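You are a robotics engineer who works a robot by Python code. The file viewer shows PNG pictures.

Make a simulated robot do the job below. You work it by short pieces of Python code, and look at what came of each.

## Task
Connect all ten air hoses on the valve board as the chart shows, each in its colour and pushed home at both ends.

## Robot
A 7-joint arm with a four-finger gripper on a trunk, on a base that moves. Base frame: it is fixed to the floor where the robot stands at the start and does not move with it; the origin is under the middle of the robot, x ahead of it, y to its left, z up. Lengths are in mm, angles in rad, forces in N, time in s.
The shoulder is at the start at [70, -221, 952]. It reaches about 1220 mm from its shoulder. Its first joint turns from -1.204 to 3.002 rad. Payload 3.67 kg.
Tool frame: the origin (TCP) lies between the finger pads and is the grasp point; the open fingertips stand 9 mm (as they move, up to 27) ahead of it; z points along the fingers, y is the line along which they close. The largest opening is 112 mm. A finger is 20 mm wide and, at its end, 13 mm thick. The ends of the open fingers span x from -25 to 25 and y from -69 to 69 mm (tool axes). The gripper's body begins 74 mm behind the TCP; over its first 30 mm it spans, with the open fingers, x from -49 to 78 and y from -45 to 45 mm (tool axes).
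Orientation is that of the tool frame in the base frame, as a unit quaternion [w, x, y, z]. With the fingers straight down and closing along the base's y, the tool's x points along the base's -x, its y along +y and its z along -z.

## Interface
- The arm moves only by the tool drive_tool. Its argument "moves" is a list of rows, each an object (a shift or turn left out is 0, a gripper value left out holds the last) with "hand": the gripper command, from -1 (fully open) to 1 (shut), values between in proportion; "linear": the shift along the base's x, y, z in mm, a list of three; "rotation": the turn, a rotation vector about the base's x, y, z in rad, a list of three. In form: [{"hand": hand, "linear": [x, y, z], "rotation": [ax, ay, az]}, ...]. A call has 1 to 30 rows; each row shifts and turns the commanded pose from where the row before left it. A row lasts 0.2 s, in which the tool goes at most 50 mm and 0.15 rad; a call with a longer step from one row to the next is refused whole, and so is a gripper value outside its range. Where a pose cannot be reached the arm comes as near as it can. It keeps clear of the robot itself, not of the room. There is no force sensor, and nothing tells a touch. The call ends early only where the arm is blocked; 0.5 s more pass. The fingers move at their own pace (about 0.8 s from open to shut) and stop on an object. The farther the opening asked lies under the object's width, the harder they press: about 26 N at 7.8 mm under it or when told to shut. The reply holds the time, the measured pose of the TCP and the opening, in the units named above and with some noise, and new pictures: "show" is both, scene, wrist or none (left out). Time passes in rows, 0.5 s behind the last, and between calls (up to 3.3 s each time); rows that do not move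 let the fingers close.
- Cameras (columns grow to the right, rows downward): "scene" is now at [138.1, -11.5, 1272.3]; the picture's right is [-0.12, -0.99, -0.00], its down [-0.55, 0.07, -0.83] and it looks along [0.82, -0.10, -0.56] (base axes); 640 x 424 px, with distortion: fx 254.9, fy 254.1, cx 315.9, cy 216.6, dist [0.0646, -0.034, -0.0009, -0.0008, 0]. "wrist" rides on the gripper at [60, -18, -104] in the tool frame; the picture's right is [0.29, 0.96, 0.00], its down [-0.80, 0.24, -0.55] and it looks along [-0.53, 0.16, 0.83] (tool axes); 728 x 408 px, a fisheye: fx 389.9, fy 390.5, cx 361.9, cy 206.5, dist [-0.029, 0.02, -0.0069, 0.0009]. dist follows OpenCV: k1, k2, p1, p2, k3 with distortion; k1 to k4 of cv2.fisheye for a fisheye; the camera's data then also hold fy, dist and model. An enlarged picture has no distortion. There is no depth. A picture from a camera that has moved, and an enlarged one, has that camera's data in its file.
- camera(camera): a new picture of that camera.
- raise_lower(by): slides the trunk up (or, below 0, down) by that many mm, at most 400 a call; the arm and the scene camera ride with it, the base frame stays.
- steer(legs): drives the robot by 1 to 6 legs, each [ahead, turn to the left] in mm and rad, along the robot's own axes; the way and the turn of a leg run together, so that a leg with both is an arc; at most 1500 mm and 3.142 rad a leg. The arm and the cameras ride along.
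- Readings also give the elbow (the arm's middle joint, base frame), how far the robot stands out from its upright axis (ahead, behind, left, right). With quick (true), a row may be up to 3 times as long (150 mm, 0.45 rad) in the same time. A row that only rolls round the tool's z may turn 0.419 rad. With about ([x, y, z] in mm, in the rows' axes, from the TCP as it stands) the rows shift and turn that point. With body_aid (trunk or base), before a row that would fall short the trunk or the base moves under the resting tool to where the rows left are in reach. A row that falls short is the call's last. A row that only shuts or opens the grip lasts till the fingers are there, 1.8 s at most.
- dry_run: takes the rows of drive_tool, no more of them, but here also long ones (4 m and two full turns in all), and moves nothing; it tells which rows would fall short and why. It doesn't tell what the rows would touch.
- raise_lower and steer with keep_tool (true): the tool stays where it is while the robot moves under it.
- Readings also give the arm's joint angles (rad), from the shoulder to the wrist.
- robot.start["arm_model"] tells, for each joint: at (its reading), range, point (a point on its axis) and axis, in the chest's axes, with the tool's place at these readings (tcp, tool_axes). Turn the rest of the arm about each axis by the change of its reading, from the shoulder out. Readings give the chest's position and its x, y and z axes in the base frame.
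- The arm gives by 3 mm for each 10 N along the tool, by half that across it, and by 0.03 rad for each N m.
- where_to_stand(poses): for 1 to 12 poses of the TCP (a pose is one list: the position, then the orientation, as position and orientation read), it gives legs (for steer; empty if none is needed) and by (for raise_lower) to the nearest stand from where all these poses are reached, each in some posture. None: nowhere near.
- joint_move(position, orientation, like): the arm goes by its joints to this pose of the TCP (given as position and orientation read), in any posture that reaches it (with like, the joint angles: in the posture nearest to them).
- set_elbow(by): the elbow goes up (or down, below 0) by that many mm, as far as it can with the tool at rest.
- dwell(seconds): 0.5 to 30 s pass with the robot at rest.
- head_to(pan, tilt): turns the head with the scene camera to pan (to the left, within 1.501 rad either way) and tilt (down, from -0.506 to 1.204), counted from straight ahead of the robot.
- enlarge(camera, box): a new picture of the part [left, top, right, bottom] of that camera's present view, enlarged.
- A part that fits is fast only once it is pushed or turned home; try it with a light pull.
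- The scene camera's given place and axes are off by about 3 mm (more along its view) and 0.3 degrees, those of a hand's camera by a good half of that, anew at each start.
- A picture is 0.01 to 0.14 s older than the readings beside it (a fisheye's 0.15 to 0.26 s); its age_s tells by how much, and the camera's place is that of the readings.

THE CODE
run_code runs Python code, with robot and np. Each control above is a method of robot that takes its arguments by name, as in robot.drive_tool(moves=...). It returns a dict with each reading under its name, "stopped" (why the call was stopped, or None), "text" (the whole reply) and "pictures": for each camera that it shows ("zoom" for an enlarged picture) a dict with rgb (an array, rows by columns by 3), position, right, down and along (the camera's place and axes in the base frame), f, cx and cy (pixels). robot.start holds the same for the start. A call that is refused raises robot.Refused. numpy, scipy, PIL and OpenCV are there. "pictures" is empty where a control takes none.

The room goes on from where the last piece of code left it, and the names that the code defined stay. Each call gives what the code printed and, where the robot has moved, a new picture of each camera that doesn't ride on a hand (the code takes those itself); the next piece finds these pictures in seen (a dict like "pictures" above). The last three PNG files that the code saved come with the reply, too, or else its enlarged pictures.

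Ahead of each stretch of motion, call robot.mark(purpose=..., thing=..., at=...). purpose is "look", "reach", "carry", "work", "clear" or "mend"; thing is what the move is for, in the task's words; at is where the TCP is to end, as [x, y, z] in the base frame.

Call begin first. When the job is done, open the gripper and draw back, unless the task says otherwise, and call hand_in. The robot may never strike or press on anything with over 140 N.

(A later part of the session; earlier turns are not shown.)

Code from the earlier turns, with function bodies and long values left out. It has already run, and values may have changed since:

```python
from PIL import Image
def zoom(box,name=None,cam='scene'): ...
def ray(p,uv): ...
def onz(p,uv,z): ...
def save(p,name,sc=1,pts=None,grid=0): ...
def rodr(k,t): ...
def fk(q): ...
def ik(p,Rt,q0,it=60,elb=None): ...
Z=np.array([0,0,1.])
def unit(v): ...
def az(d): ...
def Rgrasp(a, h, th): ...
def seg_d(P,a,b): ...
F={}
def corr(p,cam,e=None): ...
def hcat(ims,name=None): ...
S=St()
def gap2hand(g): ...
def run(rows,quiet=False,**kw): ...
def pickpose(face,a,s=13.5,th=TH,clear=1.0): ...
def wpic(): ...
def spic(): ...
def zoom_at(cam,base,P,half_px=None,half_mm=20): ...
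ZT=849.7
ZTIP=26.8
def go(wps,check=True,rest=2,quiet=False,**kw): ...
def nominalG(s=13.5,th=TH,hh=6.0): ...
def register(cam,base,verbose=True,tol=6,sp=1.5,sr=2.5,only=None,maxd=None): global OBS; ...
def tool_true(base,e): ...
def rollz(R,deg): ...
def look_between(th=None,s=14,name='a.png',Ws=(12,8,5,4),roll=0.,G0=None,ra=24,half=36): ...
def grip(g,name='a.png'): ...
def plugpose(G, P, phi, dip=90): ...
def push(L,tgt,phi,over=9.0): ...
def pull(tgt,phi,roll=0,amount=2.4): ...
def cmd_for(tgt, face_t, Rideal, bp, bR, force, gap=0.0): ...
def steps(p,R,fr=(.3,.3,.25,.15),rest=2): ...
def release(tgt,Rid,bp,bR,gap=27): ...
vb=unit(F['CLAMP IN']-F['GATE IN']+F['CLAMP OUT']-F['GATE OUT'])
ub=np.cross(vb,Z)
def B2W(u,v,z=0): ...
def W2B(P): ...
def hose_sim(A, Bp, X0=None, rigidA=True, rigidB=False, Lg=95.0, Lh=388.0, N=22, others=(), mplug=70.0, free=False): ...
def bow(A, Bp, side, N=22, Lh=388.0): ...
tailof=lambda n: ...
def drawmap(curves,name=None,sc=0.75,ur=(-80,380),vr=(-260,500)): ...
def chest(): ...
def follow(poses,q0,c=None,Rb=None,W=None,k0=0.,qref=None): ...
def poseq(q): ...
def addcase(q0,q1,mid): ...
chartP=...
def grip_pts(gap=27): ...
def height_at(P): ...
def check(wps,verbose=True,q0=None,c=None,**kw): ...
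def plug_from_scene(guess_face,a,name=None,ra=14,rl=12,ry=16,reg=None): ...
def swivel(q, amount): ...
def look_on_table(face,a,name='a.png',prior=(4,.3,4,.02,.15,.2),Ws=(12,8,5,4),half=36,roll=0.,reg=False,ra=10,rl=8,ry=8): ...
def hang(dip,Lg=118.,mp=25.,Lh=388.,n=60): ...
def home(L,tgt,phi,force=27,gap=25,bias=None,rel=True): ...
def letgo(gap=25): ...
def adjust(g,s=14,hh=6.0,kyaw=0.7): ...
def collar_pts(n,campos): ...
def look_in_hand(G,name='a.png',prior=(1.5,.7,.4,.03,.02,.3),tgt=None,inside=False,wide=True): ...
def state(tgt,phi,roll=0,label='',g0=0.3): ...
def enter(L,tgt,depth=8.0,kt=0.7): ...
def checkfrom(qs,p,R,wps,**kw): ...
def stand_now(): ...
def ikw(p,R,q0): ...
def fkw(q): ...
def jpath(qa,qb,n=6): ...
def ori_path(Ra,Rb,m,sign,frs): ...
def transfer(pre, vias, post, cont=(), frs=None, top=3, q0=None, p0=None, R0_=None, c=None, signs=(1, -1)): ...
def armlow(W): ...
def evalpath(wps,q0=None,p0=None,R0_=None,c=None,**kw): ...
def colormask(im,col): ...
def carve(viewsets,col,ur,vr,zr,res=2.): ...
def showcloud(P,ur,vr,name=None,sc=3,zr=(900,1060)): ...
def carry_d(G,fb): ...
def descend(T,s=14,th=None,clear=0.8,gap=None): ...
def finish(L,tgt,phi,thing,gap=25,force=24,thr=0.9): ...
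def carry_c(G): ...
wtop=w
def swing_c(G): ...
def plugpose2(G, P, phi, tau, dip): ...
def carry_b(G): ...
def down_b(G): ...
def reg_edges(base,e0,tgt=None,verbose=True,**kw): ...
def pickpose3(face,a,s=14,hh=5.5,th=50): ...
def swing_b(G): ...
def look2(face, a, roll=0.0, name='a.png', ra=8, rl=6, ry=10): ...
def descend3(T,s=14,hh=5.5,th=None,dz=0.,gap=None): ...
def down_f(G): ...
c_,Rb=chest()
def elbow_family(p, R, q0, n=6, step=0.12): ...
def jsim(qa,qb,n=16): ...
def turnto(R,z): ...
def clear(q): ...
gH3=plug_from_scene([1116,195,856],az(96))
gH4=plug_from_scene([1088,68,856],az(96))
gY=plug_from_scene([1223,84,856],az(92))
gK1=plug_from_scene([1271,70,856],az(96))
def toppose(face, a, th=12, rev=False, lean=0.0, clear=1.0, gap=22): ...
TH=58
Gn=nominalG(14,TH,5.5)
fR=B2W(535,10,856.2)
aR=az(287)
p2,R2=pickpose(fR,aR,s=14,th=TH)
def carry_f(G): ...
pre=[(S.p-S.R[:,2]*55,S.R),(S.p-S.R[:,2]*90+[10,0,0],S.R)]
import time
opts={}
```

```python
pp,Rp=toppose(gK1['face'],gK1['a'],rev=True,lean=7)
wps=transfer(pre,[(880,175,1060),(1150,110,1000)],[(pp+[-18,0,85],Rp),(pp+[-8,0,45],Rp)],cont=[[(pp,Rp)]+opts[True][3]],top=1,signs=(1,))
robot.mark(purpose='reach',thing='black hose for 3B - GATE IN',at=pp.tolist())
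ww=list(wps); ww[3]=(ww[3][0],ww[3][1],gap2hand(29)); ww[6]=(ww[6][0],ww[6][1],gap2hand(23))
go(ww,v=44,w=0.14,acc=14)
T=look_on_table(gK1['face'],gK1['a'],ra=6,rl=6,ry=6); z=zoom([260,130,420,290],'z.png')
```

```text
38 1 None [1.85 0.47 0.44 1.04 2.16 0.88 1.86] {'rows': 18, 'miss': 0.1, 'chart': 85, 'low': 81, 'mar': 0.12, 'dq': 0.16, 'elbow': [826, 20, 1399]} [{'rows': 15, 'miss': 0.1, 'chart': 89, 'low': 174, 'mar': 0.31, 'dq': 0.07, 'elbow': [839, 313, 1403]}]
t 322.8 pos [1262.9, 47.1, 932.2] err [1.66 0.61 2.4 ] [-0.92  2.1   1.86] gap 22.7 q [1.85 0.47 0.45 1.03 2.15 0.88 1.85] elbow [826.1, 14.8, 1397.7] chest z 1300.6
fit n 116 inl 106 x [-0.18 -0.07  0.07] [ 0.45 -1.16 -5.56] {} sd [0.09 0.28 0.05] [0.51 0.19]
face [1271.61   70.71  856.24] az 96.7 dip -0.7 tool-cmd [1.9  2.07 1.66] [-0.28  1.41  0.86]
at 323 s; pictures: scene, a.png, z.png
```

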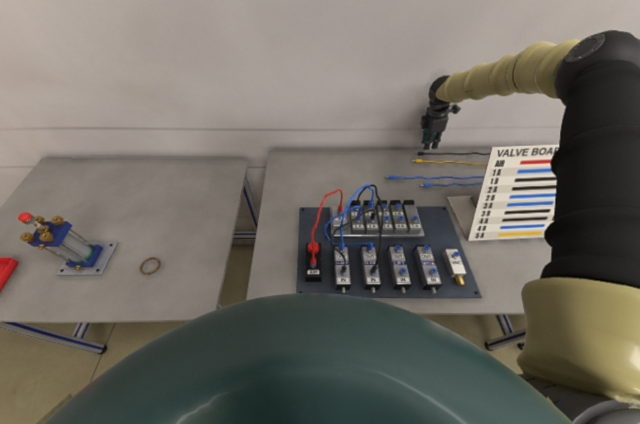

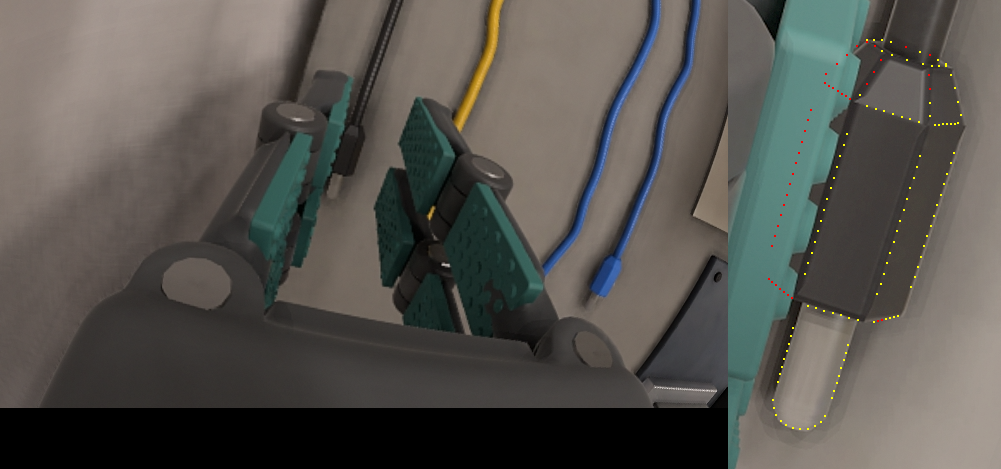

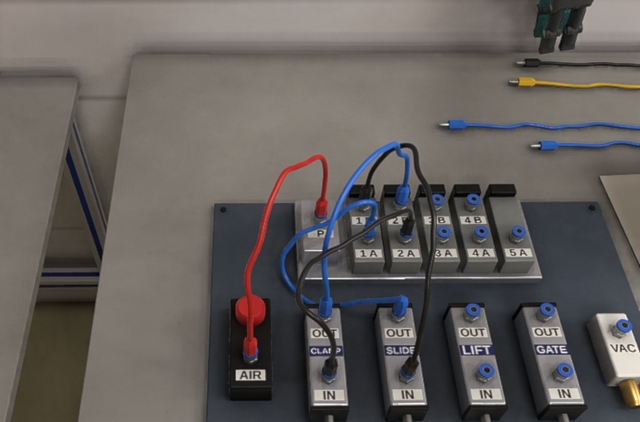

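```python
cw=corr(T['w'],'w'); print([W2B(onz(cw,p_,ZT)).round() for p_ in([326,2],[305,95])])
def down_top(T,rev=True,lean=0.,th=12):
    g=T['g']; pp,Rp=toppose(g['face'],g['a'],th=th,rev=rev,lean=lean,clear=0.8); e=T['tp']-S.p; eR=T['tR']@S.R.T
    go([(pp-e,eR.T@Rp)],v=20,acc=7,rest=1); run([{'hand':1.0},{'hand':1.0}])
    w=wpic(); tp,tR=tool_true(w,np.zeros(6)); z=zoom_at('wrist',w,g['face']-g['a']*8,half_mm=36); hcat([Image.fromarray(w['rgb']),Image.fromarray(z['rgb']).resize((500,500))],'a.png')
    return dict(face=tR.T@(g['face']-tp),a=tR.T@g['a'],up=tR.T@Z,e=tp-S.p)
Gt=down_top(T,lean=7); print(Gt)
```

```text
[array([ 592., -188.,  850.]), array([ 588., -138.,  850.])]
t 324.3 pos [1267.8, 46.0, 884.6] err [-0.79  0.53  1.65] [0.95 4.09 7.45] gap 22.7 q [1.76 0.45 0.47 0.96 2.15 0.86 1.85] elbow [837.3, 32.2, 1360.1] chest z 1300.6
t 325.0 pos [1269.1, 46.0, 884.6] err [0.51 0.53 1.65] [ 1.9   0.39 -2.15] gap 14.2 q [1.76 0.45 0.47 0.96 2.16 0.86 1.85] elbow [835.5, 27.1, 1357.2] chest z 1300.6
{'face': array([-28.83,  -1.81,  24.59]), 'a': array([-0.98, -0.  , -0.22]), 'up': array([ 0.2 , -0.12, -0.97]), 'e': array([0.34, 1.58, 2.83])}
at 325 s; pictures: scene, a.png
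```

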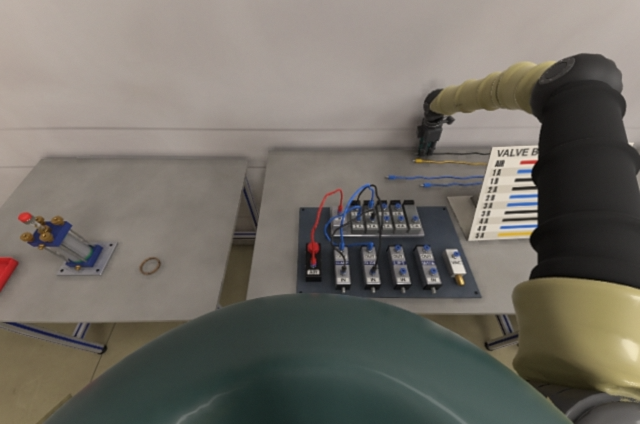

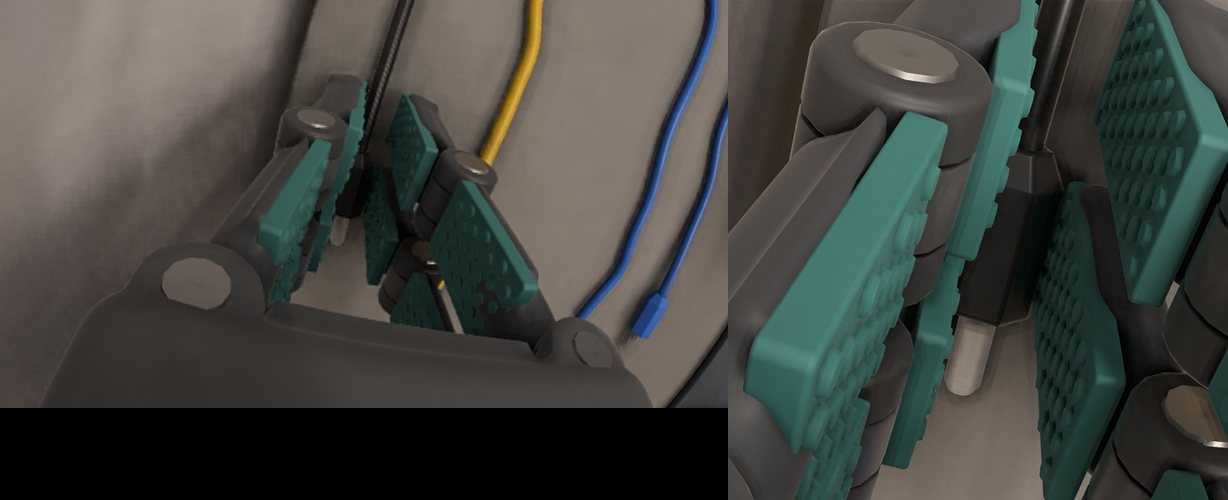

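```python
def dragposes(Gt,pts,R0=None):
    R0=S.R if R0 is None else R0; a=R0@Gt['a']; A0=np.degrees(np.arctan2(a[1],a[0])); zf=(S.p+R0@Gt['face'])[2]; out=[]
    for u,v,A,dz in pts:
        R=rodr(Z,np.radians(A-A0))@R0; out.append((B2W(u,v,zf+dz)-R@Gt['face']-Gt['e']*[1,1,0],R))
    return out
dr=dragposes(Gt,[(556,-70,97,7),(552,100,98,9),(518,275,112,9),(445,400,124,7),(430,425,126,0.5)])
robot.mark(purpose='carry',thing='black hose, drawn out from behind the chart',at=dr[-1][0].tolist())
print(evalpath(dr)[2]); go(dr,v=44,w=0.12,acc=12,rest=0); run([{'hand':gap2hand(27)},{}])
z=zoom([280,130,460,220],'z.png')
```

```text
{'rows': 15, 'miss': 0.1, 'chart': 91, 'low': 166, 'mar': 0.31, 'dq': 0.06, 'elbow': [833, 309, 1435]}
t 329.0 pos [1088.3, 562.9, 885.0] err [-3.21  2.47  1.55] [ 1.04 -1.03 -0.44] gap 14.2 q [ 1.9  -0.1   0.54  1.35  2.02  0.73  2.22] elbow [832.2, 310.3, 1435.7] chest z 1302.7
t 329.9 pos [1089.8, 562.8, 884.4] err [-1.71  2.37  0.95] [-0.73 -0.12 -0.68] gap 26.6 q [ 1.89 -0.1   0.54  1.35  2.02  0.73  2.22] elbow [834.7, 310.8, 1435.3] chest z 1302.6
at 330 s; pictures: scene, z.png
```

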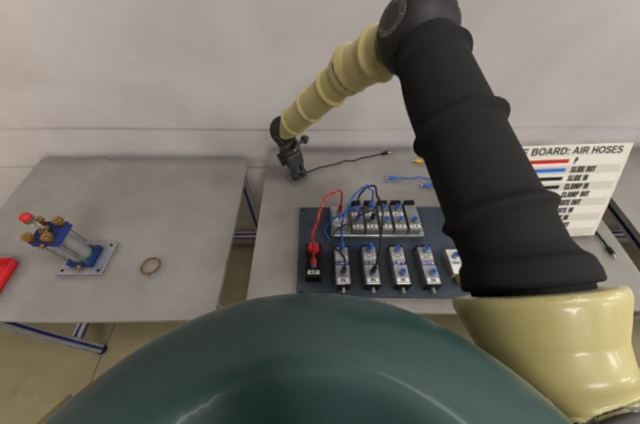

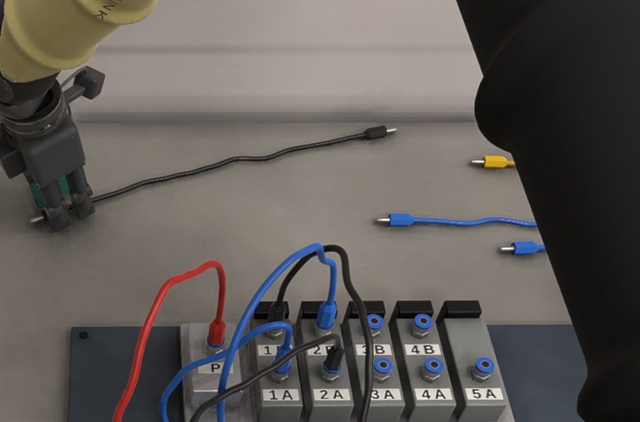

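```python
s=spic(); es=register('scene',s,verbose=False); cs=corr(z,'s',es); p1=onz(cs,[396,130],856.2); p2=onz(cs,[364,134],856.2); a_=unit(p1-p2); print(p1,p2)
gR=plug_from_scene(p1-a_*15,a_,'a.png',ra=8,rl=8,ry=16,reg=es); print(W2B(gR['face']),np.degrees(gR['roll']))
```

```text
[1268.45  184.18  856.2 ] [1256.97  222.82  856.2 ]
fit n 155 inl 129 x [ 0.11 -0.01  0.45] [-0.04 -0.99  0.49] {} sd [0.23 0.2  0.26] [0.49 0.74]
face [1264.37  198.52  856.19] az -68.5
[566.29  21.31 856.19] 0.4854112242226348
at 330 s; pictures: a.png
```

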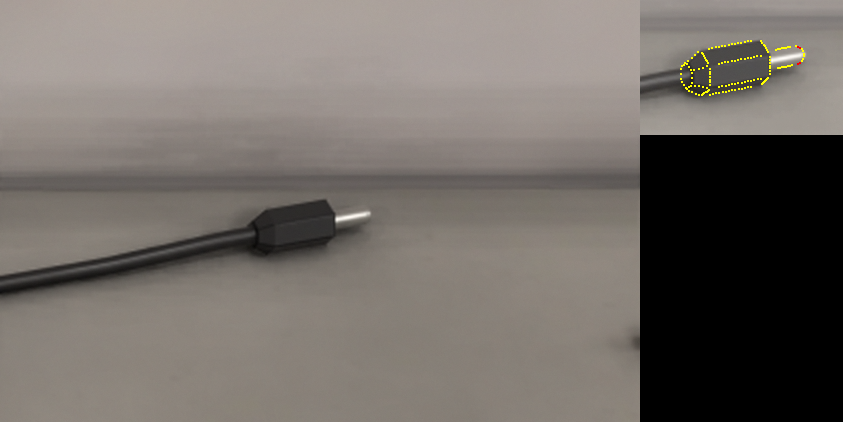

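```python
zs=zoom([200,110,320,190],None); w=wpic(); hcat([Image.fromarray(zs['rgb']).point(lambda v:int(np.clip((v-90)*3,0,255))),Image.fromarray(wtop['rgb']).point(lambda v:int(np.clip((v-70)*2.5,0,255)))],'a.png'); save(w,'w.png')
```

```text
at 330 s; pictures: a.png, w.png
```

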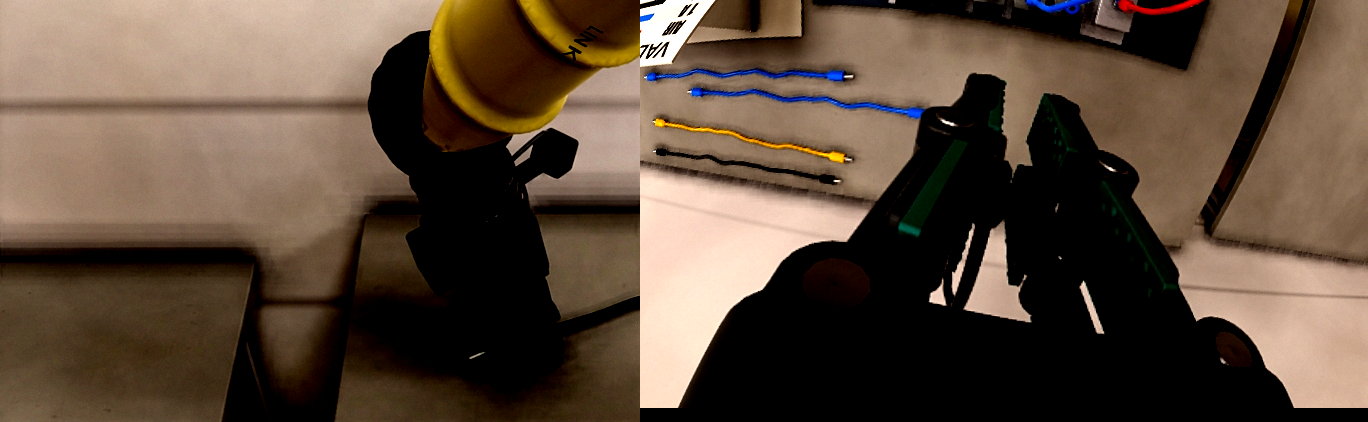

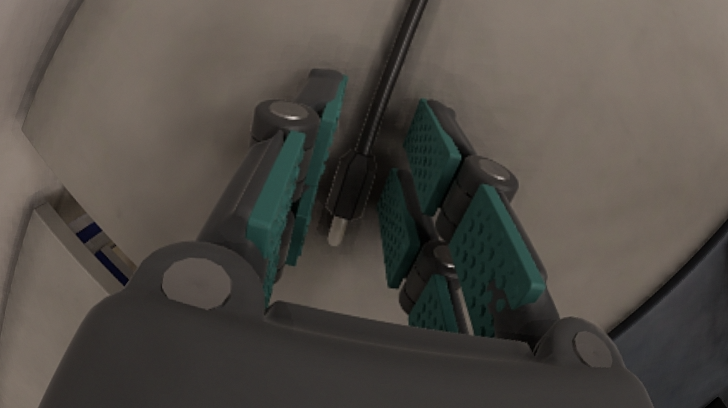

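```python
def plane(p,a,b):
    o,d1=ray(p,a); _,d2=ray(p,b); n=unit(np.cross(d1,d2)); return n,n@o
cs_=corr(zs,'s',es); cw_=corr(wtop,'w')
n1,d1=plane(cs_,[5,107],[635,104]); n2,d2=plane(cw_,[1195-640,287],[1360-640,297])
for v in(500,300,20):
    X=np.linalg.solve(np.array([n1,n2,vb]),[d1,d2,vb@B2W(0,v,0)]); print(W2B(X))
for px in([1200-640,287],[1360-640,297],[700-640,207],[800-640,228]):
    o,d=ray(cw_,px); print(W2B(o+d*(d1-n1@o)/(n1@d)))
```

```text
[594.82 500.   951.23]
[593.11 300.   952.92]
[590.71  20.   955.28]
[591.76 534.08 953.36]
[ 600.3  1141.54  945.83]
[ 574.26 -324.37  967.9 ]
[ 573.12 -123.01  968.26]
at 330 s; pictures: none, as the robot has not moved
```

```python
dr=dragposes(Gt,[(426,455,118,3),(420,488,110,0.3)])
robot.mark(purpose='mend',thing='black hose, right plug too near the wall',at=dr[-1][0].tolist())
run([{'hand':1.0},{'hand':1.0}]); go(dr,v=30,w=0.1,acc=10,rest=0); run([{'hand':gap2hand(27)},{}])
z=zoom([280,130,460,220],'z.png')
```

```text
t 330.7 pos [1087.9, 562.4, 883.9] err [-3.61  1.97  0.45] [0.84 3.63 2.02] gap 15.5 q [ 1.89 -0.1   0.54  1.35  2.02  0.73  2.22] elbow [834.7, 310.8, 1435.3] chest z 1302.6
t 332.1 pos [1066.3, 623.9, 883.4] err [-1.66  3.69 -0.35] [-5.08  5.24  1.79] gap 15.5 q [ 1.88 -0.22  0.53  1.26  2.15  0.83  2.46] elbow [817.3, 370.5, 1425.5] chest z 1302.6
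t 332.9 pos [1066.4, 624.2, 883.7] err [-1.56  3.99 -0.05] [-3.68  4.35  4.8 ] gap 26.8 q [ 1.88 -0.22  0.53  1.26  2.15  0.83  2.46] elbow [817.3, 370.5, 1425.5] chest z 1302.2
at 333 s; pictures: scene, z.png
```

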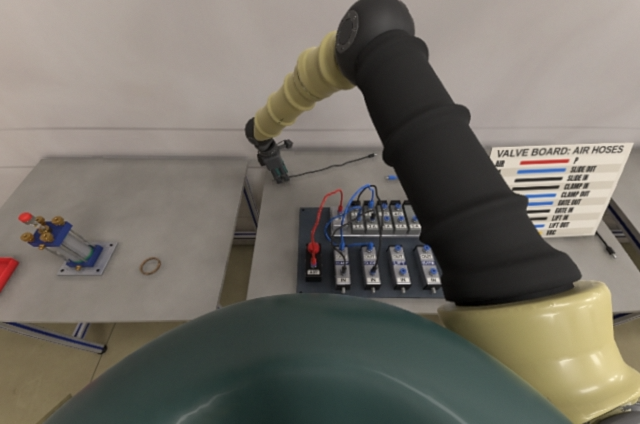

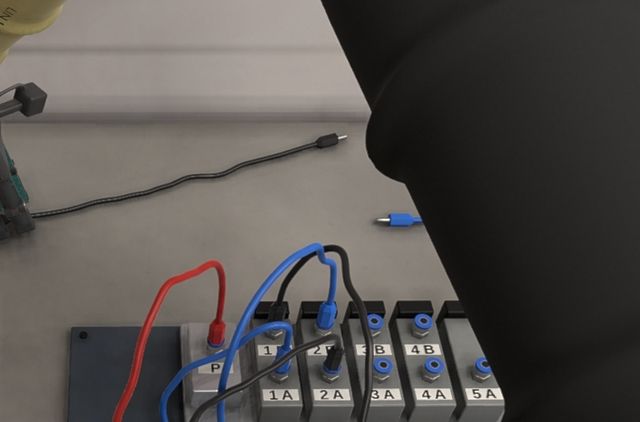

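```python
s=spic(); es=register('scene',s,verbose=False); cs=corr(z,'s',es); p1=onz(cs,[347,137],856.2); p2=onz(cs,[317,143],856.2); a_=unit(p1-p2)
gR=plug_from_scene(p1-a_*15,a_,'a.png',ra=8,rl=8,ry=16,reg=es); print(W2B(gR['face']),np.degrees(gR['roll']))
TH=57; Gn=nominalG(14,TH,5.5); fK,aK=gR['face'],gR['a']; pp,Rp=pickpose(fK,aK,s=14,th=TH); u0,v0=W2B(fK)[:2]; A0=np.degrees(np.arctan2(aK[1],aK[0]))%360
def carry_f(G):
    return [plugpose(G,*x) for x in [(B2W(u0-10,v0,895),A0,6),(B2W(420,75,985),268,48),(B2W(300,85,1000),238,78),(F['3B']+[12,-4,52],228.5,89),(F['3B']+[0,0,24],228.5,90)]]
wps=transfer([(S.p+[0,0,45],S.R)],[((S.p+pp)/2+[-25,0,85])],[(pp+[-10,0,75],Rp),(pp+[0,0,45],Rp)],cont=[[(pp,Rp)]+carry_f(Gn)],top=3)
cost,qs,info=evalpath(wps+[(pp,Rp)]+carry_f(Gn)); print(qs[::4].round(2),qs[-1].round(2))
```

```text
fit n 152 inl 120 x [ 0.37 -0.   -0.04] [-0.03  1.72  0.23] {} sd [0.24 0.2  0.24] [0.5 0.8]
face [1244.55  257.28  856.19] az -61.5
[553.33  81.96 856.19] 0.23386994649636794
35 -1 None [ 1.84 -0.19  0.05  1.16  1.82  1.02  2.34] {'rows': 12, 'miss': 0.1, 'chart': 366, 'low': 127, 'mar': 0.19, 'dq': 0.07, 'elbow': [831, 342, 1404]} [{'rows': 18, 'miss': 0.1, 'chart': 147, 'low': 91, 'mar': 0.18, 'dq': 0.29, 'elbow': [721, -1, 1606]}]
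37 -1 [ 0.12 -0.69 -0.72] [ 1.84 -0.17  0.08  1.16  1.79  1.03  2.34] {'rows': 13, 'miss': 0.1, 'chart': 367, 'low': 127, 'mar': 0.16, 'dq': 0.13, 'elbow': [834, 335, 1403]} [{'rows': 18, 'miss': 0.1, 'chart': 147, 'low': 91, 'mar': 0.13, 'dq': 0.31, 'elbow': [723, 8, 1609]}]
37 -1 [ 0.17 -0.21 -0.96] [ 1.84 -0.17  0.08  1.16  1.8   1.03  2.34] {'rows': 13, 'miss': 0.1, 'chart': 363, 'low': 127, 'mar': 0.19, 'dq': 0.08, 'elbow': [834, 335, 1403]} [{'rows': 18, 'miss': 0.1, 'chart': 147, 'low': 91, 'mar': 0.13, 'dq': 0.31, 'elbow': [723, 8, 1609]}]
[[ 1.9  -0.21  0.54  1.27  2.15  0.83  2.46]
 [ 2.03 -0.19  0.41  1.37  2.06  0.91  2.42]
 [ 1.97 -0.2   0.16  1.3   1.89  0.99  2.37]
 [ 1.85 -0.15  0.09  1.18  1.84  0.97  2.31]
 [ 2.07  0.12  0.29  1.41  2.12  0.92  2.29]
 [ 2.23  0.42  0.36  1.67  2.31  0.76  2.42]
 [ 2.41  0.58  0.17  2.06  2.31  0.22  2.75]] [ 2.35  0.46 -0.    2.24  2.37 -0.28  2.8 ]
at 333 s; pictures: a.png
```

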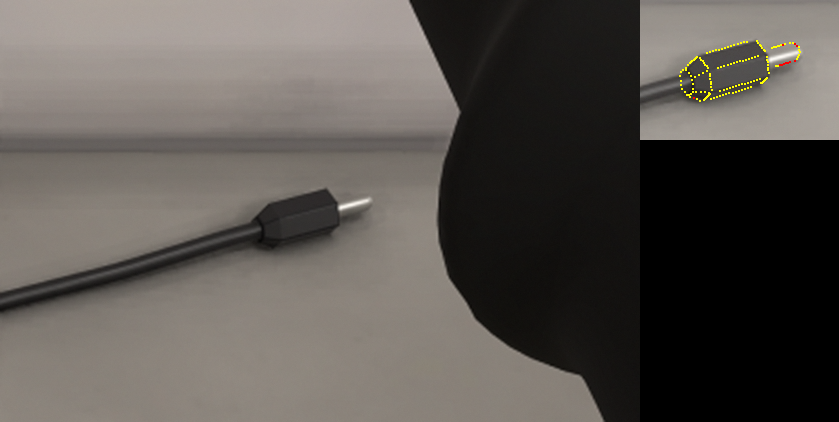

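```python
robot.mark(purpose='reach',thing='black hose plug for 3B',at=pp.tolist())
ww=list(wps); ww[3]=(ww[3][0],ww[3][1],gap2hand(23.5))
go(ww,v=44,w=0.14,acc=14)
T=look_on_table(fK,aK,ra=6,rl=6,ry=8)
```

```text
t 336.1 pos [1234.4, 279.5, 932.0] err [0.76 2.13 0.74] [1.9  3.93 0.1 ] gap 23.5 q [ 1.84 -0.18  0.07  1.16  1.81  1.03  2.33] elbow [833.4, 339.6, 1404.6] chest z 1302.6
fit n 148 inl 138 x [ 0.39 -0.19  0.39] [ 0.    1.79 -1.92] {} sd [0.13 0.27 0.05] [0.43 0.19]
face [1244.77  256.97  856.  ] az -63.3 dip 0.0 tool-cmd [0.13 2.44 0.17] [1.34 6.04 0.88]
at 336 s; pictures: scene, a.png
```

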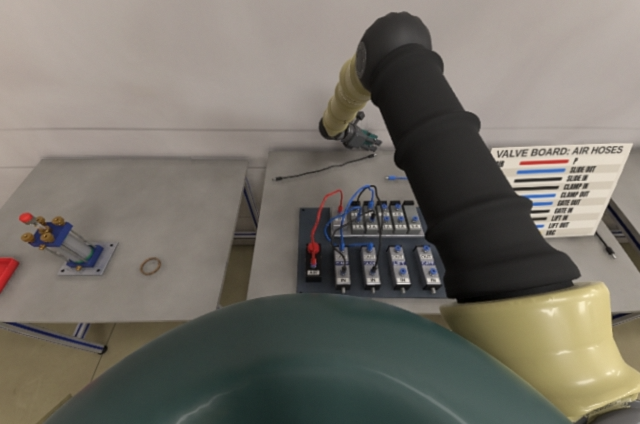

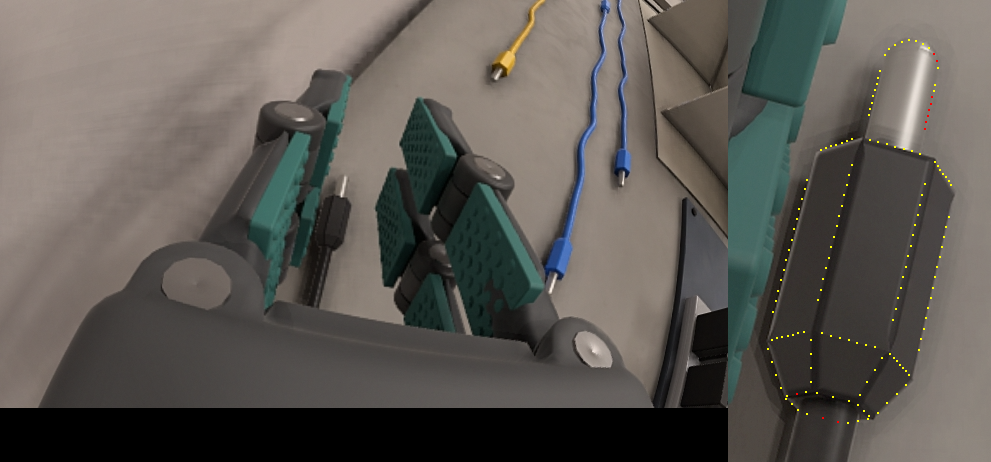

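```python
descend(T,s=13.5,clear=0.5); g=look_between(s=14,ra=6)
```

```text
t 337.6 pos [1233.5, 276.0, 887.1] err [-1.09  1.5   1.51] [-5.41  1.08  4.15] gap 23.5 q [ 1.75 -0.19  0.05  1.08  1.82  1.05  2.35] elbow [841.2, 341.5, 1360.7] chest z 1302.1
fit n 154 inl 130 x [ 1.02 -1.02  0.06] [-0.17  0.32  4.37] {} sd [0.33 0.6  0.09] [0.53 0.19]
s 14.0  axis over C1 4.7  y -0.2  th 57.2  yaw 0.3  C2 under face 13.1  C1 z 850.5
at 338 s; pictures: scene, a.png
```

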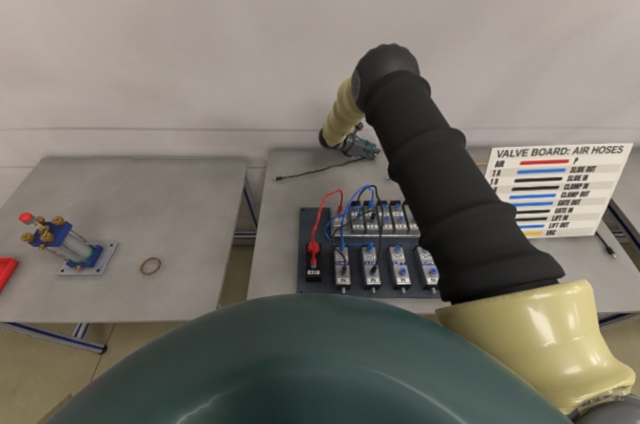

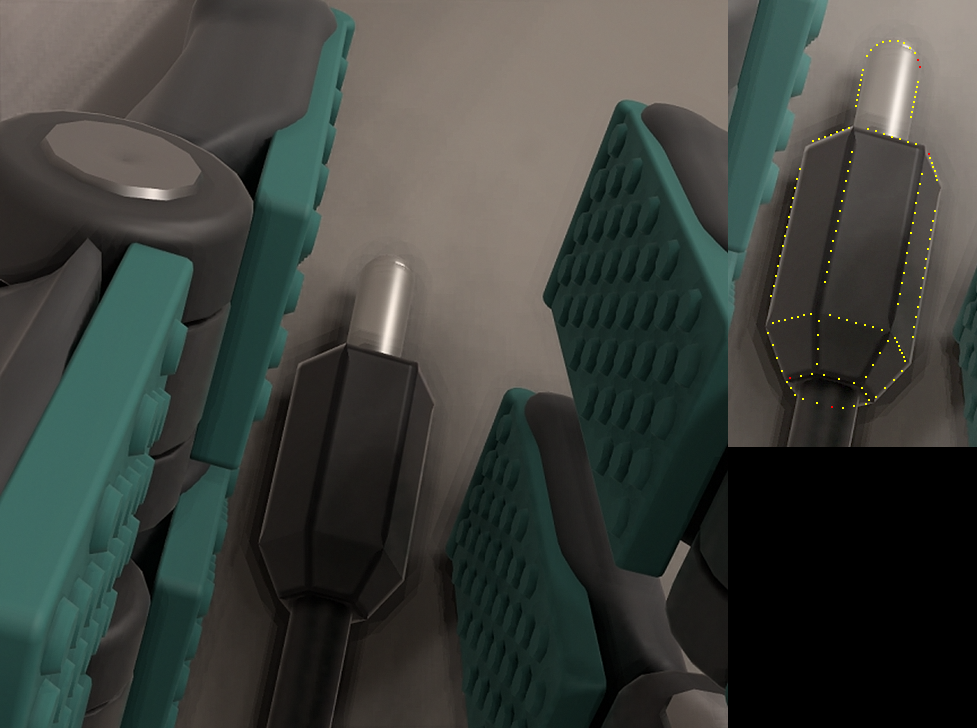

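```python
G=grip(g,None)
wc=[plugpose(G,*x) for x in [(B2W(u0-10,v0+3,895),A0-2,6),(B2W(420,115,975),268,45),(B2W(305,100,992),238,78),(F['3B']+[12,-3,50],228.5,89),(F['3B']+[0,0,24],228.5,90)]]
print(S.last['finger_gap'],evalpath(wc)[2]); assert S.last['finger_gap']>14 and 12<(G['face']-np.array([-25,0,ZTIP]))@G['a']<16.5
robot.mark(purpose='carry',thing='black hose plug to 3B',at=plugpose(G,F['3B'],228.5)[0].tolist())
go(wc,v=34,w=0.11,acc=10)
L=look_in_hand(G,tgt='3B',prior=(1.5,1.2,.5,.05,.03,.3)); z=zoom([260,110,460,280],'z.png')
```

```text
t 338.4 pos [1234.6, 275.8, 885.8] err [0.01 1.3  0.21] [-4.59  3.6  -3.89] gap 15.2 q [ 1.75 -0.18  0.05  1.07  1.82  1.05  2.35] elbow [839.7, 339.2, 1359.3] chest z 1302.0
fit n 93 inl 64 x [-0.26  0.02  0.23] [-0.02  0.11 -0.9 ] {} sd [0.26 0.49 0.11] [0.51 0.25]
s 13.8 hh 4.7 y -0.5 th 57.2 C2 under 13.3
15.2 {'rows': 17, 'miss': 0.1, 'chart': 152, 'low': 102, 'mar': 0.17, 'dq': 0.27, 'elbow': [716, -23, 1598]}
t 343.5 pos [900.4, 218.5, 967.3] err [1.56 0.94 0.69] [-8.88  6.81  1.93] gap 15.2 q [ 2.36  0.53  0.04  2.23  2.42 -0.2   2.72] elbow [714.3, -32.2, 1595.6] chest z 1301.8
edges ['SLIDE OUT 21/32', '1A 18/19', '1B 0/0', '2A 24/28', '2B 0/0', '3A 49/60', '3B 22/26', '4B 47/56'] e [ 0.25 -1.51  0.69  0.79 -0.16  0.66]
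fit n 76 inl 65 x [ 0.28 -0.5   0.27] [1.09 1.72 0.09] {} sd [0.31 0.57 0.12] [0.72 0.24]
holes 2 tool-cmd [-0.78  0.09  0.53] [-4.93  5.48  2.66] | tilt [-2.33  0.03] th 56.1
tip - hole [-1.69  0.65 11.84] face above collar 24.03
at 344 s; pictures: scene, a.png, z.png
```

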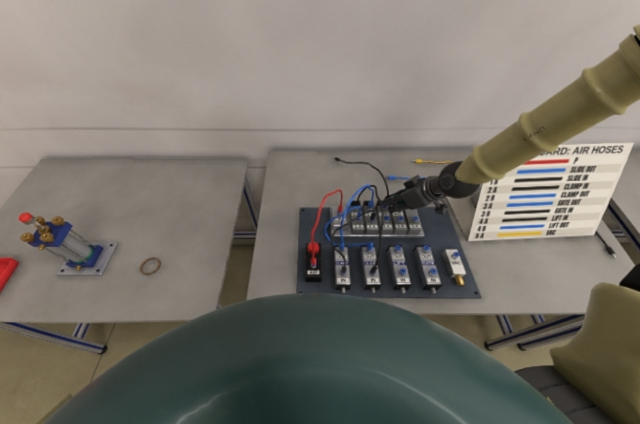

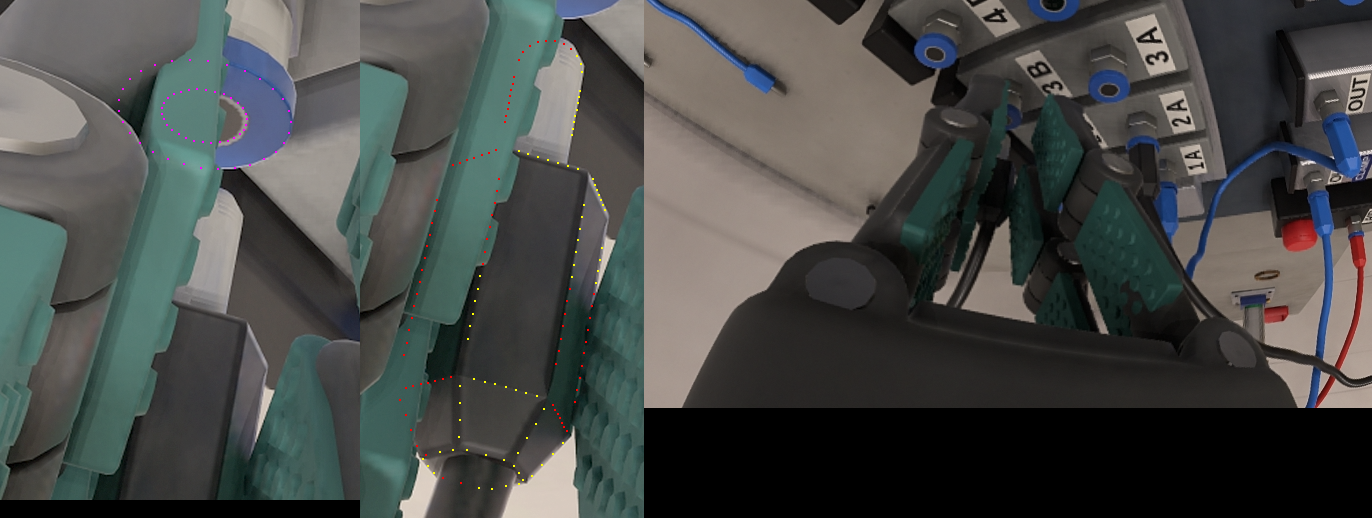

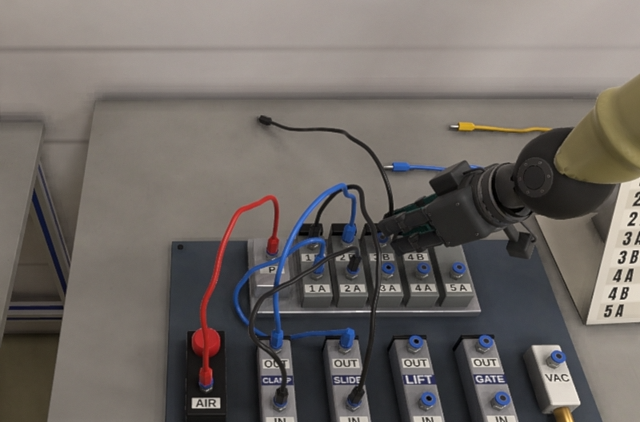

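```python
G=dict(L['g']); robot.mark(purpose='work',thing='black hose plug into 3B',at=(S.p+[1.7,-.6,-24]).tolist())
enter(L,'3B'); L=look_in_hand(G,tgt='3B',inside=True)
```

```text
t 345.0 pos [899.2, 217.1, 952.5] err [-0.32  0.18  2.49] [-2.22 -0.19  2.08] gap 15.2 q [ 2.32  0.51  0.02  2.23  2.43 -0.28  2.7 ] elbow [727.2, -23.8, 1587.3] chest z 1301.8
edges ['SLIDE OUT 26/34', '1A 20/21', '1B 0/0', '2A 23/24', '2B 0/0', '3A 47/56', '3B 24/24', '4A 37/45', '4B 49/56'] e [-0.91 -1.08  2.2   0.    1.09  2.63]
fit n 74 inl 64 x [ 0.13 -0.23  0.1 ] [ 0.27 -0.36 -1.12] {} sd [0.26 0.5  0.11] [0.65 0.26]
holes 3 tool-cmd [-0.58  0.57  4.17] [-0.96  1.87  1.15] | tilt [-0.41 -0.2 ] th 55.8
tip - hole [ 0.46  0.67 -0.51] face above collar 11.69
at 345 s; pictures: scene, a.png
```

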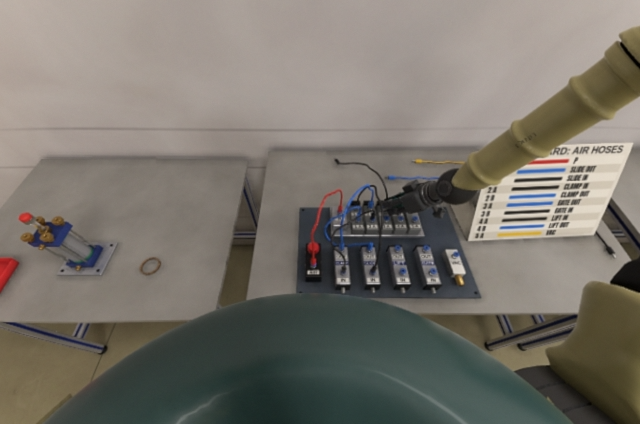

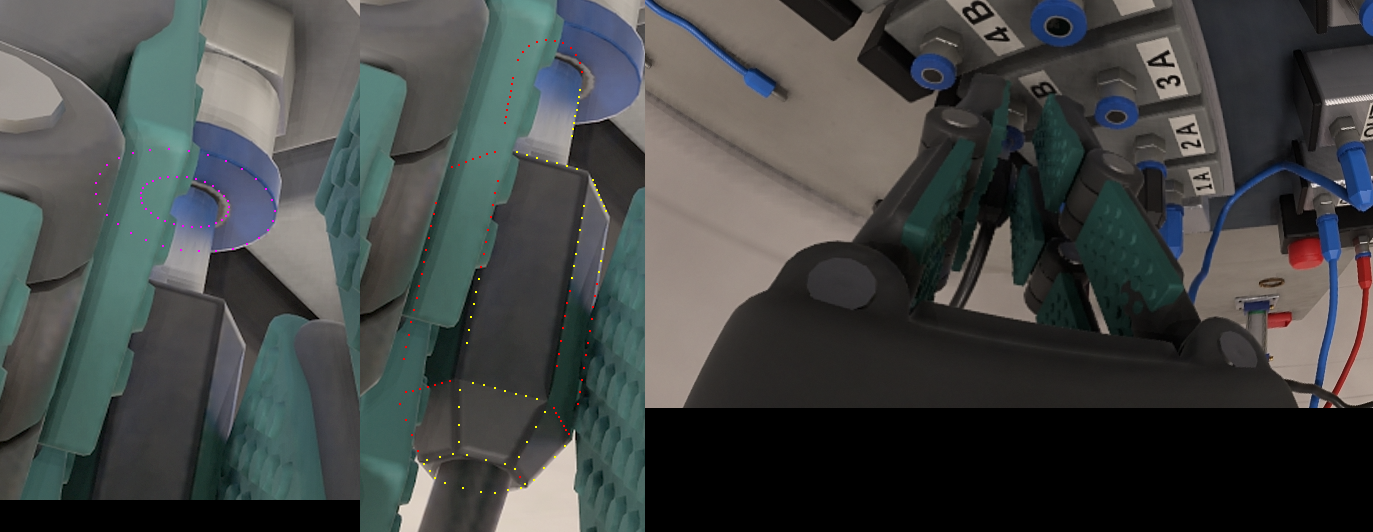

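```python
finish(L,'3B',228.5,'black hose plug in 3B',gap=22); z=zoom([300,130,460,230],'z.png')
```

```text
t 346.5 pos [899.9, 217.4, 942.1] err [-0.57 -0.64  8.74] [ 13.31 -15.16  -0.16] gap 15.2 q [ 2.29  0.49  0.02  2.22  2.41 -0.3   2.73] elbow [735.9, -14.7, 1579.1] chest z 1302.6
push gap -0.04 inl 55 tool-cmd [-1.49 -0.    8.41] rot [ 14.38 -14.01  -0.7 ] face in tool [-13.09  -0.21  35.13]
t 347.8 pos [898.1, 217.3, 939.8] err [-1.51 -0.17  2.06] [-1.56  3.42  0.3 ] gap 21.2 q [ 2.29  0.49  0.02  2.22  2.41 -0.3   2.73] elbow [735.5, -12.5, 1578.1] chest z 1301.9
released gap 0.04 inl 94 tool-cmd [-0.88 -0.31  2.47] rot [-0.87  4.23 -0.81] face in tool [-14.93   0.33  34.21]
at 348 s; pictures: scene, a.png, z.png
```

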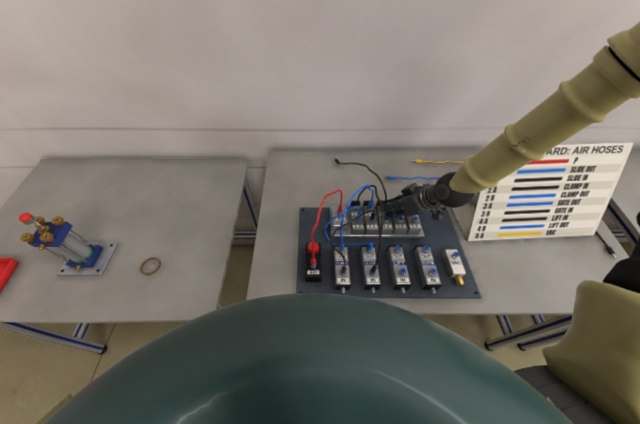

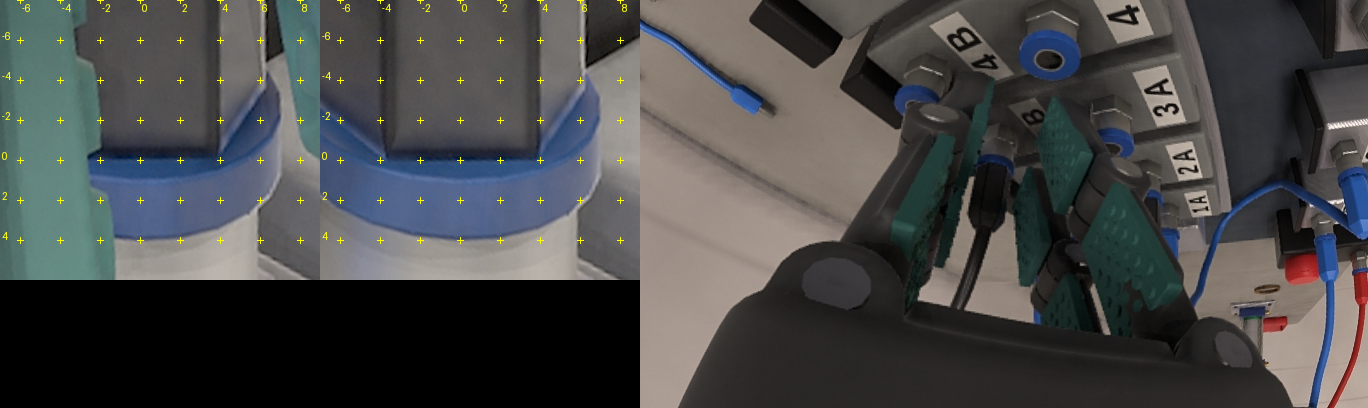

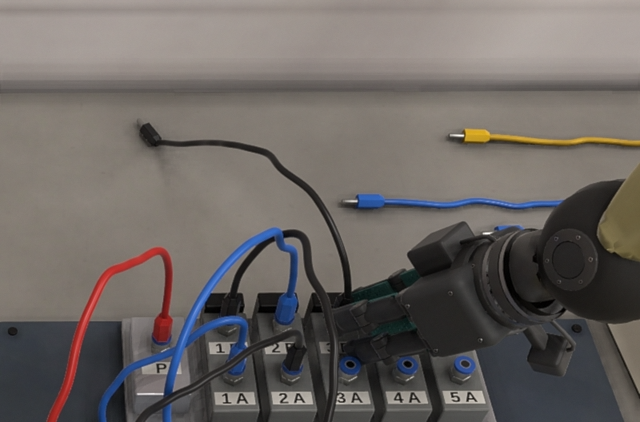

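```python
TH=52; Gn=nominalG(14.5,TH,5.5); fK,aK=gH3['face'],gH3['a']; pp,Rp=pickpose(fK,aK,s=14.5,th=TH)
def carry_e(G):
    return [plugpose(G,*x) for x in [((1112,208,905),97,8),((1085,250,1080),104,38),((1030,275,1215),130,56),((975,250,1230),172,59),((965,225,1205),186,61)]]
def down_e(G):
    return [plugpose(G,*x) for x in [((975,218,1130),188,68),((965,212,1050),190,78),((905,212,990),192,87),(F['3A']+[3,-8,40],193,90),(F['3A']+[0,0,24],193,90)]]
pre=[(S.p-S.R[:,2]*50,S.R),(S.p-S.R[:,2]*85+[15,0,20],S.R)]
wps=transfer(pre,[(1010,190,1080)],[(pp+[0,30,110],Rp),(pp+[0,5,48],Rp)],cont=[[(pp,Rp)]+carry_e(Gn)+down_e(Gn)],top=6)
cost,qs,info=evalpath(wps+[(pp,Rp)]); print(qs[::3].round(2),qs[-1].round(2),clear(qs[-1]))
```

```text
148 -1 [ 0.45  0.57 -0.69] [ 1.93  0.46  0.1   1.29  0.67 -1.09  0.76] {'rows': 32, 'miss': 0.1, 'chart': 19, 'low': 132, 'mar': 0.22, 'dq': 0.12, 'elbow': [816, 12, 1431]} [{'rows': 26, 'miss': 0.1, 'chart': -2, 'low': 109, 'mar': 0.03, 'dq': 0.23, 'elbow': [758, 201, 1617]}]
167 -1 [ 0.58 -0.06 -0.81] [ 1.87  0.09 -0.41  1.29  1.25 -1.42  0.52] {'rows': 35, 'miss': 2.2, 'chart': 43, 'low': 132, 'mar': 0.0, 'dq': 0.15, 'elbow': [850, 179, 1422]} [{'rows': 26, 'miss': 6.9, 'chart': 34, 'low': 109, 'mar': 0.0, 'dq': 0.23, 'elbow': [750, 41, 1592]}]
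178 -1 [ 0.69  0.46 -0.56] [ 1.82  0.   -0.56  1.29  1.4  -1.53  0.49] {'rows': 32, 'miss': 0.1, 'chart': 19, 'low': 132, 'mar': 0.2, 'dq': 0.12, 'elbow': [854, 223, 1400]} [{'rows': 26, 'miss': 15.9, 'chart': 43, 'low': 109, 'mar': 0.0, 'dq': 0.23, 'elbow': [750, 41, 1592]}]
230 -1 [ 0.36  0.37 -0.86] [ 1.41  0.92  1.35  1.29  2.57  1.06 -1.64] {'rows': 33, 'miss': 0.1, 'chart': -42, 'low': 132, 'mar': 0.22, 'dq': 0.23, 'elbow': [721, -164, 1240]} [{'rows': 26, 'miss': 0.1, 'chart': -40, 'low': 86, 'mar': 0.03, 'dq': 0.22, 'elbow': [634, -243, 1318]}]
231 -1 [-0.03  0.4  -0.92] [ 1.39  0.92  1.39  1.29  2.54  1.07 -1.63] {'rows': 33, 'miss': 0.1, 'chart': -43, 'low': 132, 'mar': 0.23, 'dq': 0.18, 'elbow': [719, -165, 1234]} [{'rows': 26, 'miss': 0.1, 'chart': -40, 'low': 85, 'mar': 0.03, 'dq': 0.22, 'elbow': [630, -246, 1310]}]
232 -1 None [ 1.37  0.92  1.43  1.29  2.52  1.08 -1.61] {'rows': 32, 'miss': 0.1, 'chart': -43, 'low': 132, 'mar': 0.22, 'dq': 0.18, 'elbow': [717, -166, 1227]} [{'rows': 26, 'miss': 0.1, 'chart': -42, 'low': 83, 'mar': 0.03, 'dq': 0.21, 'elbow': [627, -248, 1302]}]
[[ 2.32  0.51  0.01  2.23  2.4  -0.29  2.72]
 [ 2.54  0.6  -0.05  2.28  2.29 -0.14  2.68]
 [ 2.53  0.56 -0.06  2.25  2.1  -0.24  2.48]
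 [ 2.52  0.51 -0.08  2.2   1.92 -0.33  2.26]
 [ 2.5   0.47 -0.09  2.13  1.73 -0.39  2.05]
 [ 2.48  0.44 -0.09  2.04  1.51 -0.47  1.86]
 [ 2.4   0.44 -0.07  1.94  1.33 -0.55  1.61]
 [ 2.31  0.43 -0.05  1.81  1.13 -0.65  1.39]
 [ 2.21  0.43 -0.01  1.65  0.93 -0.8   1.17]
 [ 2.1   0.44  0.06  1.46  0.75 -0.98  0.93]
 [ 1.92  0.46  0.11  1.29  0.67 -1.09  0.76]] [ 1.84  0.46  0.13  1.23  0.68 -1.09  0.73] (-8, [825, 12, 1391])
at 348 s; pictures: none, as the robot has not moved
```

```python
def clear2(q,c):
    x,Rq,pts,_=fk(q); W=pts@Rb.T+c; p=Rb@x+c; R=Rb@Rq
    return round(min(seg_d(chartP,W[3],W[5]).min()-48,seg_d(chartP,W[5],p-R[:,2]*90).min()-50))
c_,Rb=chest()
for dz in(0,85):
  for th in(52,49):
    for yo in(0,8,14):
        p_,R_=pickpose(fK,az(96+yo),s=14.5,th=th); row=[]; q=np.array([1.9,-.1,-.6,1.3,1.3,-1.5,0.4]); c=c_+[0,0,dz]
        for k in range(6):
            q,e=ik(Rb.T@(p_-c),Rb.T@R_,q); row.append((round(float(q[2]),2),clear2(q,c)))
            x,Rq,pts,axs=fk(q); J=np.r_[np.cross(axs,x-pts).T/300,axs.T]; nv=np.linalg.svd(J)[2][-1]; q=q+nv/nv[2]*0.16
        print(dz,th,yo,round(float(q[3]),2),row)
```

```text
0 52 0 1.23 [(-0.53, 40), (-0.38, 30), (-0.22, 19), (-0.06, 6), (0.1, -6), (0.26, -17)]
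0 52 8 1.13 [(-0.55, 54), (-0.39, 44), (-0.23, 33), (-0.07, 22), (0.09, 10), (0.25, -2)]
0 52 14 1.06 [(-0.55, 64), (-0.39, 55), (-0.24, 44), (-0.08, 33), (0.08, 21), (0.24, 8)]
0 49 0 1.25 [(-0.55, 48), (-0.39, 39), (-0.24, 28), (-0.08, 16), (0.08, 4), (0.24, -8)]
0 49 8 1.16 [(-0.56, 61), (-0.41, 52), (-0.25, 42), (-0.09, 31), (0.07, 19), (0.23, 7)]
0 49 14 1.09 [(-0.57, 72), (-0.41, 63), (-0.26, 53), (-0.1, 42), (0.06, 30), (0.22, 18)]
85 52 0 1.1 [(-0.5, 37), (-0.34, 29), (-0.18, 20), (-0.03, 10), (0.13, 0), (0.29, -10)]
85 52 8 0.99 [(-0.52, 50), (-0.36, 42), (-0.2, 34), (-0.04, 24), (0.12, 15), (0.28, 5)]
85 52 14 0.91 [(-0.53, 60), (-0.37, 52), (-0.21, 44), (-0.05, 35), (0.11, 25), (0.27, 15)]
85 49 0 1.13 [(-0.52, 45), (-0.36, 38), (-0.2, 29), (-0.05, 19), (0.11, 9), (0.27, -1)]
85 49 8 1.03 [(-0.54, 58), (-0.38, 51), (-0.22, 43), (-0.06, 34), (0.1, 24), (0.26, 14)]
85 49 14 0.95 [(-0.55, 68), (-0.39, 61), (-0.23, 53), (-0.07, 44), (0.09, 35), (0.25, 25)]
at 348 s; pictures: none, as the robot has not moved
```

```python
TH=51.5; YO=10; Gn=nominalG(14.5,TH,5.5)
def pickyaw(face,a,yo,s,th,clear=1.0):
    a=unit(np.array(a)*[1,1,0]); a2=rodr(Z,np.radians(yo))@a; return pickpose(face-a*11+a2*11,a2,s=s,th=th,clear=clear)
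pp,Rp=pickyaw(fK,aK,YO,14.5,TH)
def carry_e(G):
    return [plugpose(G,*x) for x in [((1113,210,905),106,8),((1095,235,1070),112,38),((1050,245,1205),135,56),((985,235,1225),172,59),((965,222,1205),186,61)]]
best=[]
for via,pa in [((1010,190,1080),[0,30,110]),((1010,230,1120),[-10,50,130]),((1030,260,1130),[-20,70,150])]:
    w_=transfer(pre,[via],[(pp+pa,Rp),(pp+[0,5,48],Rp)],cont=[[(pp,Rp)]+carry_e(Gn)+down_e(Gn)],top=3,signs=(-1,)); best.append(w_); print()
```

```text
136 -1 [ 0.39  0.58 -0.72] [ 1.86  0.52  0.28  1.18  0.38 -1.18  0.84] {'rows': 33, 'miss': 0.1, 'chart': 28, 'low': 132, 'mar': 0.22, 'dq': 0.12, 'elbow': [814, -13, 1399]} [{'rows': 25, 'miss': 0.1, 'chart': 4, 'low': 110, 'mar': 0.03, 'dq': 0.26, 'elbow': [752, 299, 1605]}]
142 -1 [ 0.52 -0.07 -0.85] [ 1.85  0.15 -0.32  1.18  1.04 -1.44  0.52] {'rows': 37, 'miss': 1.1, 'chart': 60, 'low': 132, 'mar': 0.0, 'dq': 0.14, 'elbow': [851, 153, 1412]} [{'rows': 25, 'miss': 4.1, 'chart': 46, 'low': 110, 'mar': 0.0, 'dq': 0.25, 'elbow': [744, -4, 1573]}]
153 -1 [ 0.66  0.47 -0.58] [ 1.8   0.04 -0.51  1.18  1.23 -1.56  0.47] {'rows': 34, 'miss': 0.1, 'chart': 28, 'low': 132, 'mar': 0.21, 'dq': 0.11, 'elbow': [856, 206, 1391]} [{'rows': 25, 'miss': 10.9, 'chart': 58, 'low': 110, 'mar': 0.0, 'dq': 0.25, 'elbow': [744, -4, 1573]}]

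130 -1 [ 0.66  0.47 -0.58] [ 1.81  0.04 -0.49  1.18  1.22 -1.56  0.47] {'rows': 34, 'miss': 0.1, 'chart': 64, 'low': 132, 'mar': 0.19, 'dq': 0.12, 'elbow': [856, 202, 1392]} [{'rows': 25, 'miss': 9.5, 'chart': 57, 'low': 110, 'mar': 0.0, 'dq': 0.25, 'elbow': [744, -4, 1573]}]
134 -1 [ 0.52 -0.07 -0.85] [ 1.87  0.23 -0.2   1.18  0.91 -1.37  0.57] {'rows': 37, 'miss': 1.4, 'chart': 54, 'low': 132, 'mar': 0.0, 'dq': 0.15, 'elbow': [846, 117, 1418]} [{'rows': 25, 'miss': 0.1, 'chart': 38, 'low': 110, 'mar': 0.02, 'dq': 0.24, 'elbow': [748, 17, 1581]}]
136 -1 [ 0.39  0.58 -0.72] [ 1.86  0.52  0.27  1.18  0.38 -1.18  0.83] {'rows': 33, 'miss': 0.1, 'chart': 28, 'low': 132, 'mar': 0.22, 'dq': 0.12, 'elbow': [814, -12, 1399]} [{'rows': 25, 'miss': 0.1, 'chart': 5, 'low': 110, 'mar': 0.03, 'dq': 0.26, 'elbow': [753, 296, 1606]}]

131 -1 [ 0.39  0.58 -0.72] [ 1.87  0.49  0.22  1.18  0.45 -1.2   0.8 ] {'rows': 34, 'miss': 0.1, 'chart': 31, 'low': 132, 'mar': 0.22, 'dq': 0.12, 'elbow': [818, 2, 1405]} [{'rows': 25, 'miss': 0.1, 'chart': 9, 'low': 110, 'mar': 0.03, 'dq': 0.25, 'elbow': [755, 266, 1611]}]
131 -1 [ 0.66  0.47 -0.58] [ 1.81  0.05 -0.49  1.18  1.22 -1.55  0.47] {'rows': 35, 'miss': 0.1, 'chart': 67, 'low': 132, 'mar': 0.19, 'dq': 0.12, 'elbow': [856, 201, 1393]} [{'rows': 25, 'miss': 9.3, 'chart': 57, 'low': 110, 'mar': 0.0, 'dq': 0.25, 'elbow': [744, -4, 1573]}]
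135 -1 [ 0.52 -0.07 -0.85] [ 1.89  0.34 -0.02  1.18  0.72 -1.28  0.66] {'rows': 38, 'miss': 2.3, 'chart': 45, 'low': 132, 'mar': 0.0, 'dq': 0.18, 'elbow': [836, 67, 1419]} [{'rows': 25, 'miss': 0.1, 'chart': 26, 'low': 110, 'mar': 0.03, 'dq': 0.23, 'elbow': [758, 127, 1610]}]
at 348 s; pictures: none, as the robot has not moved
```

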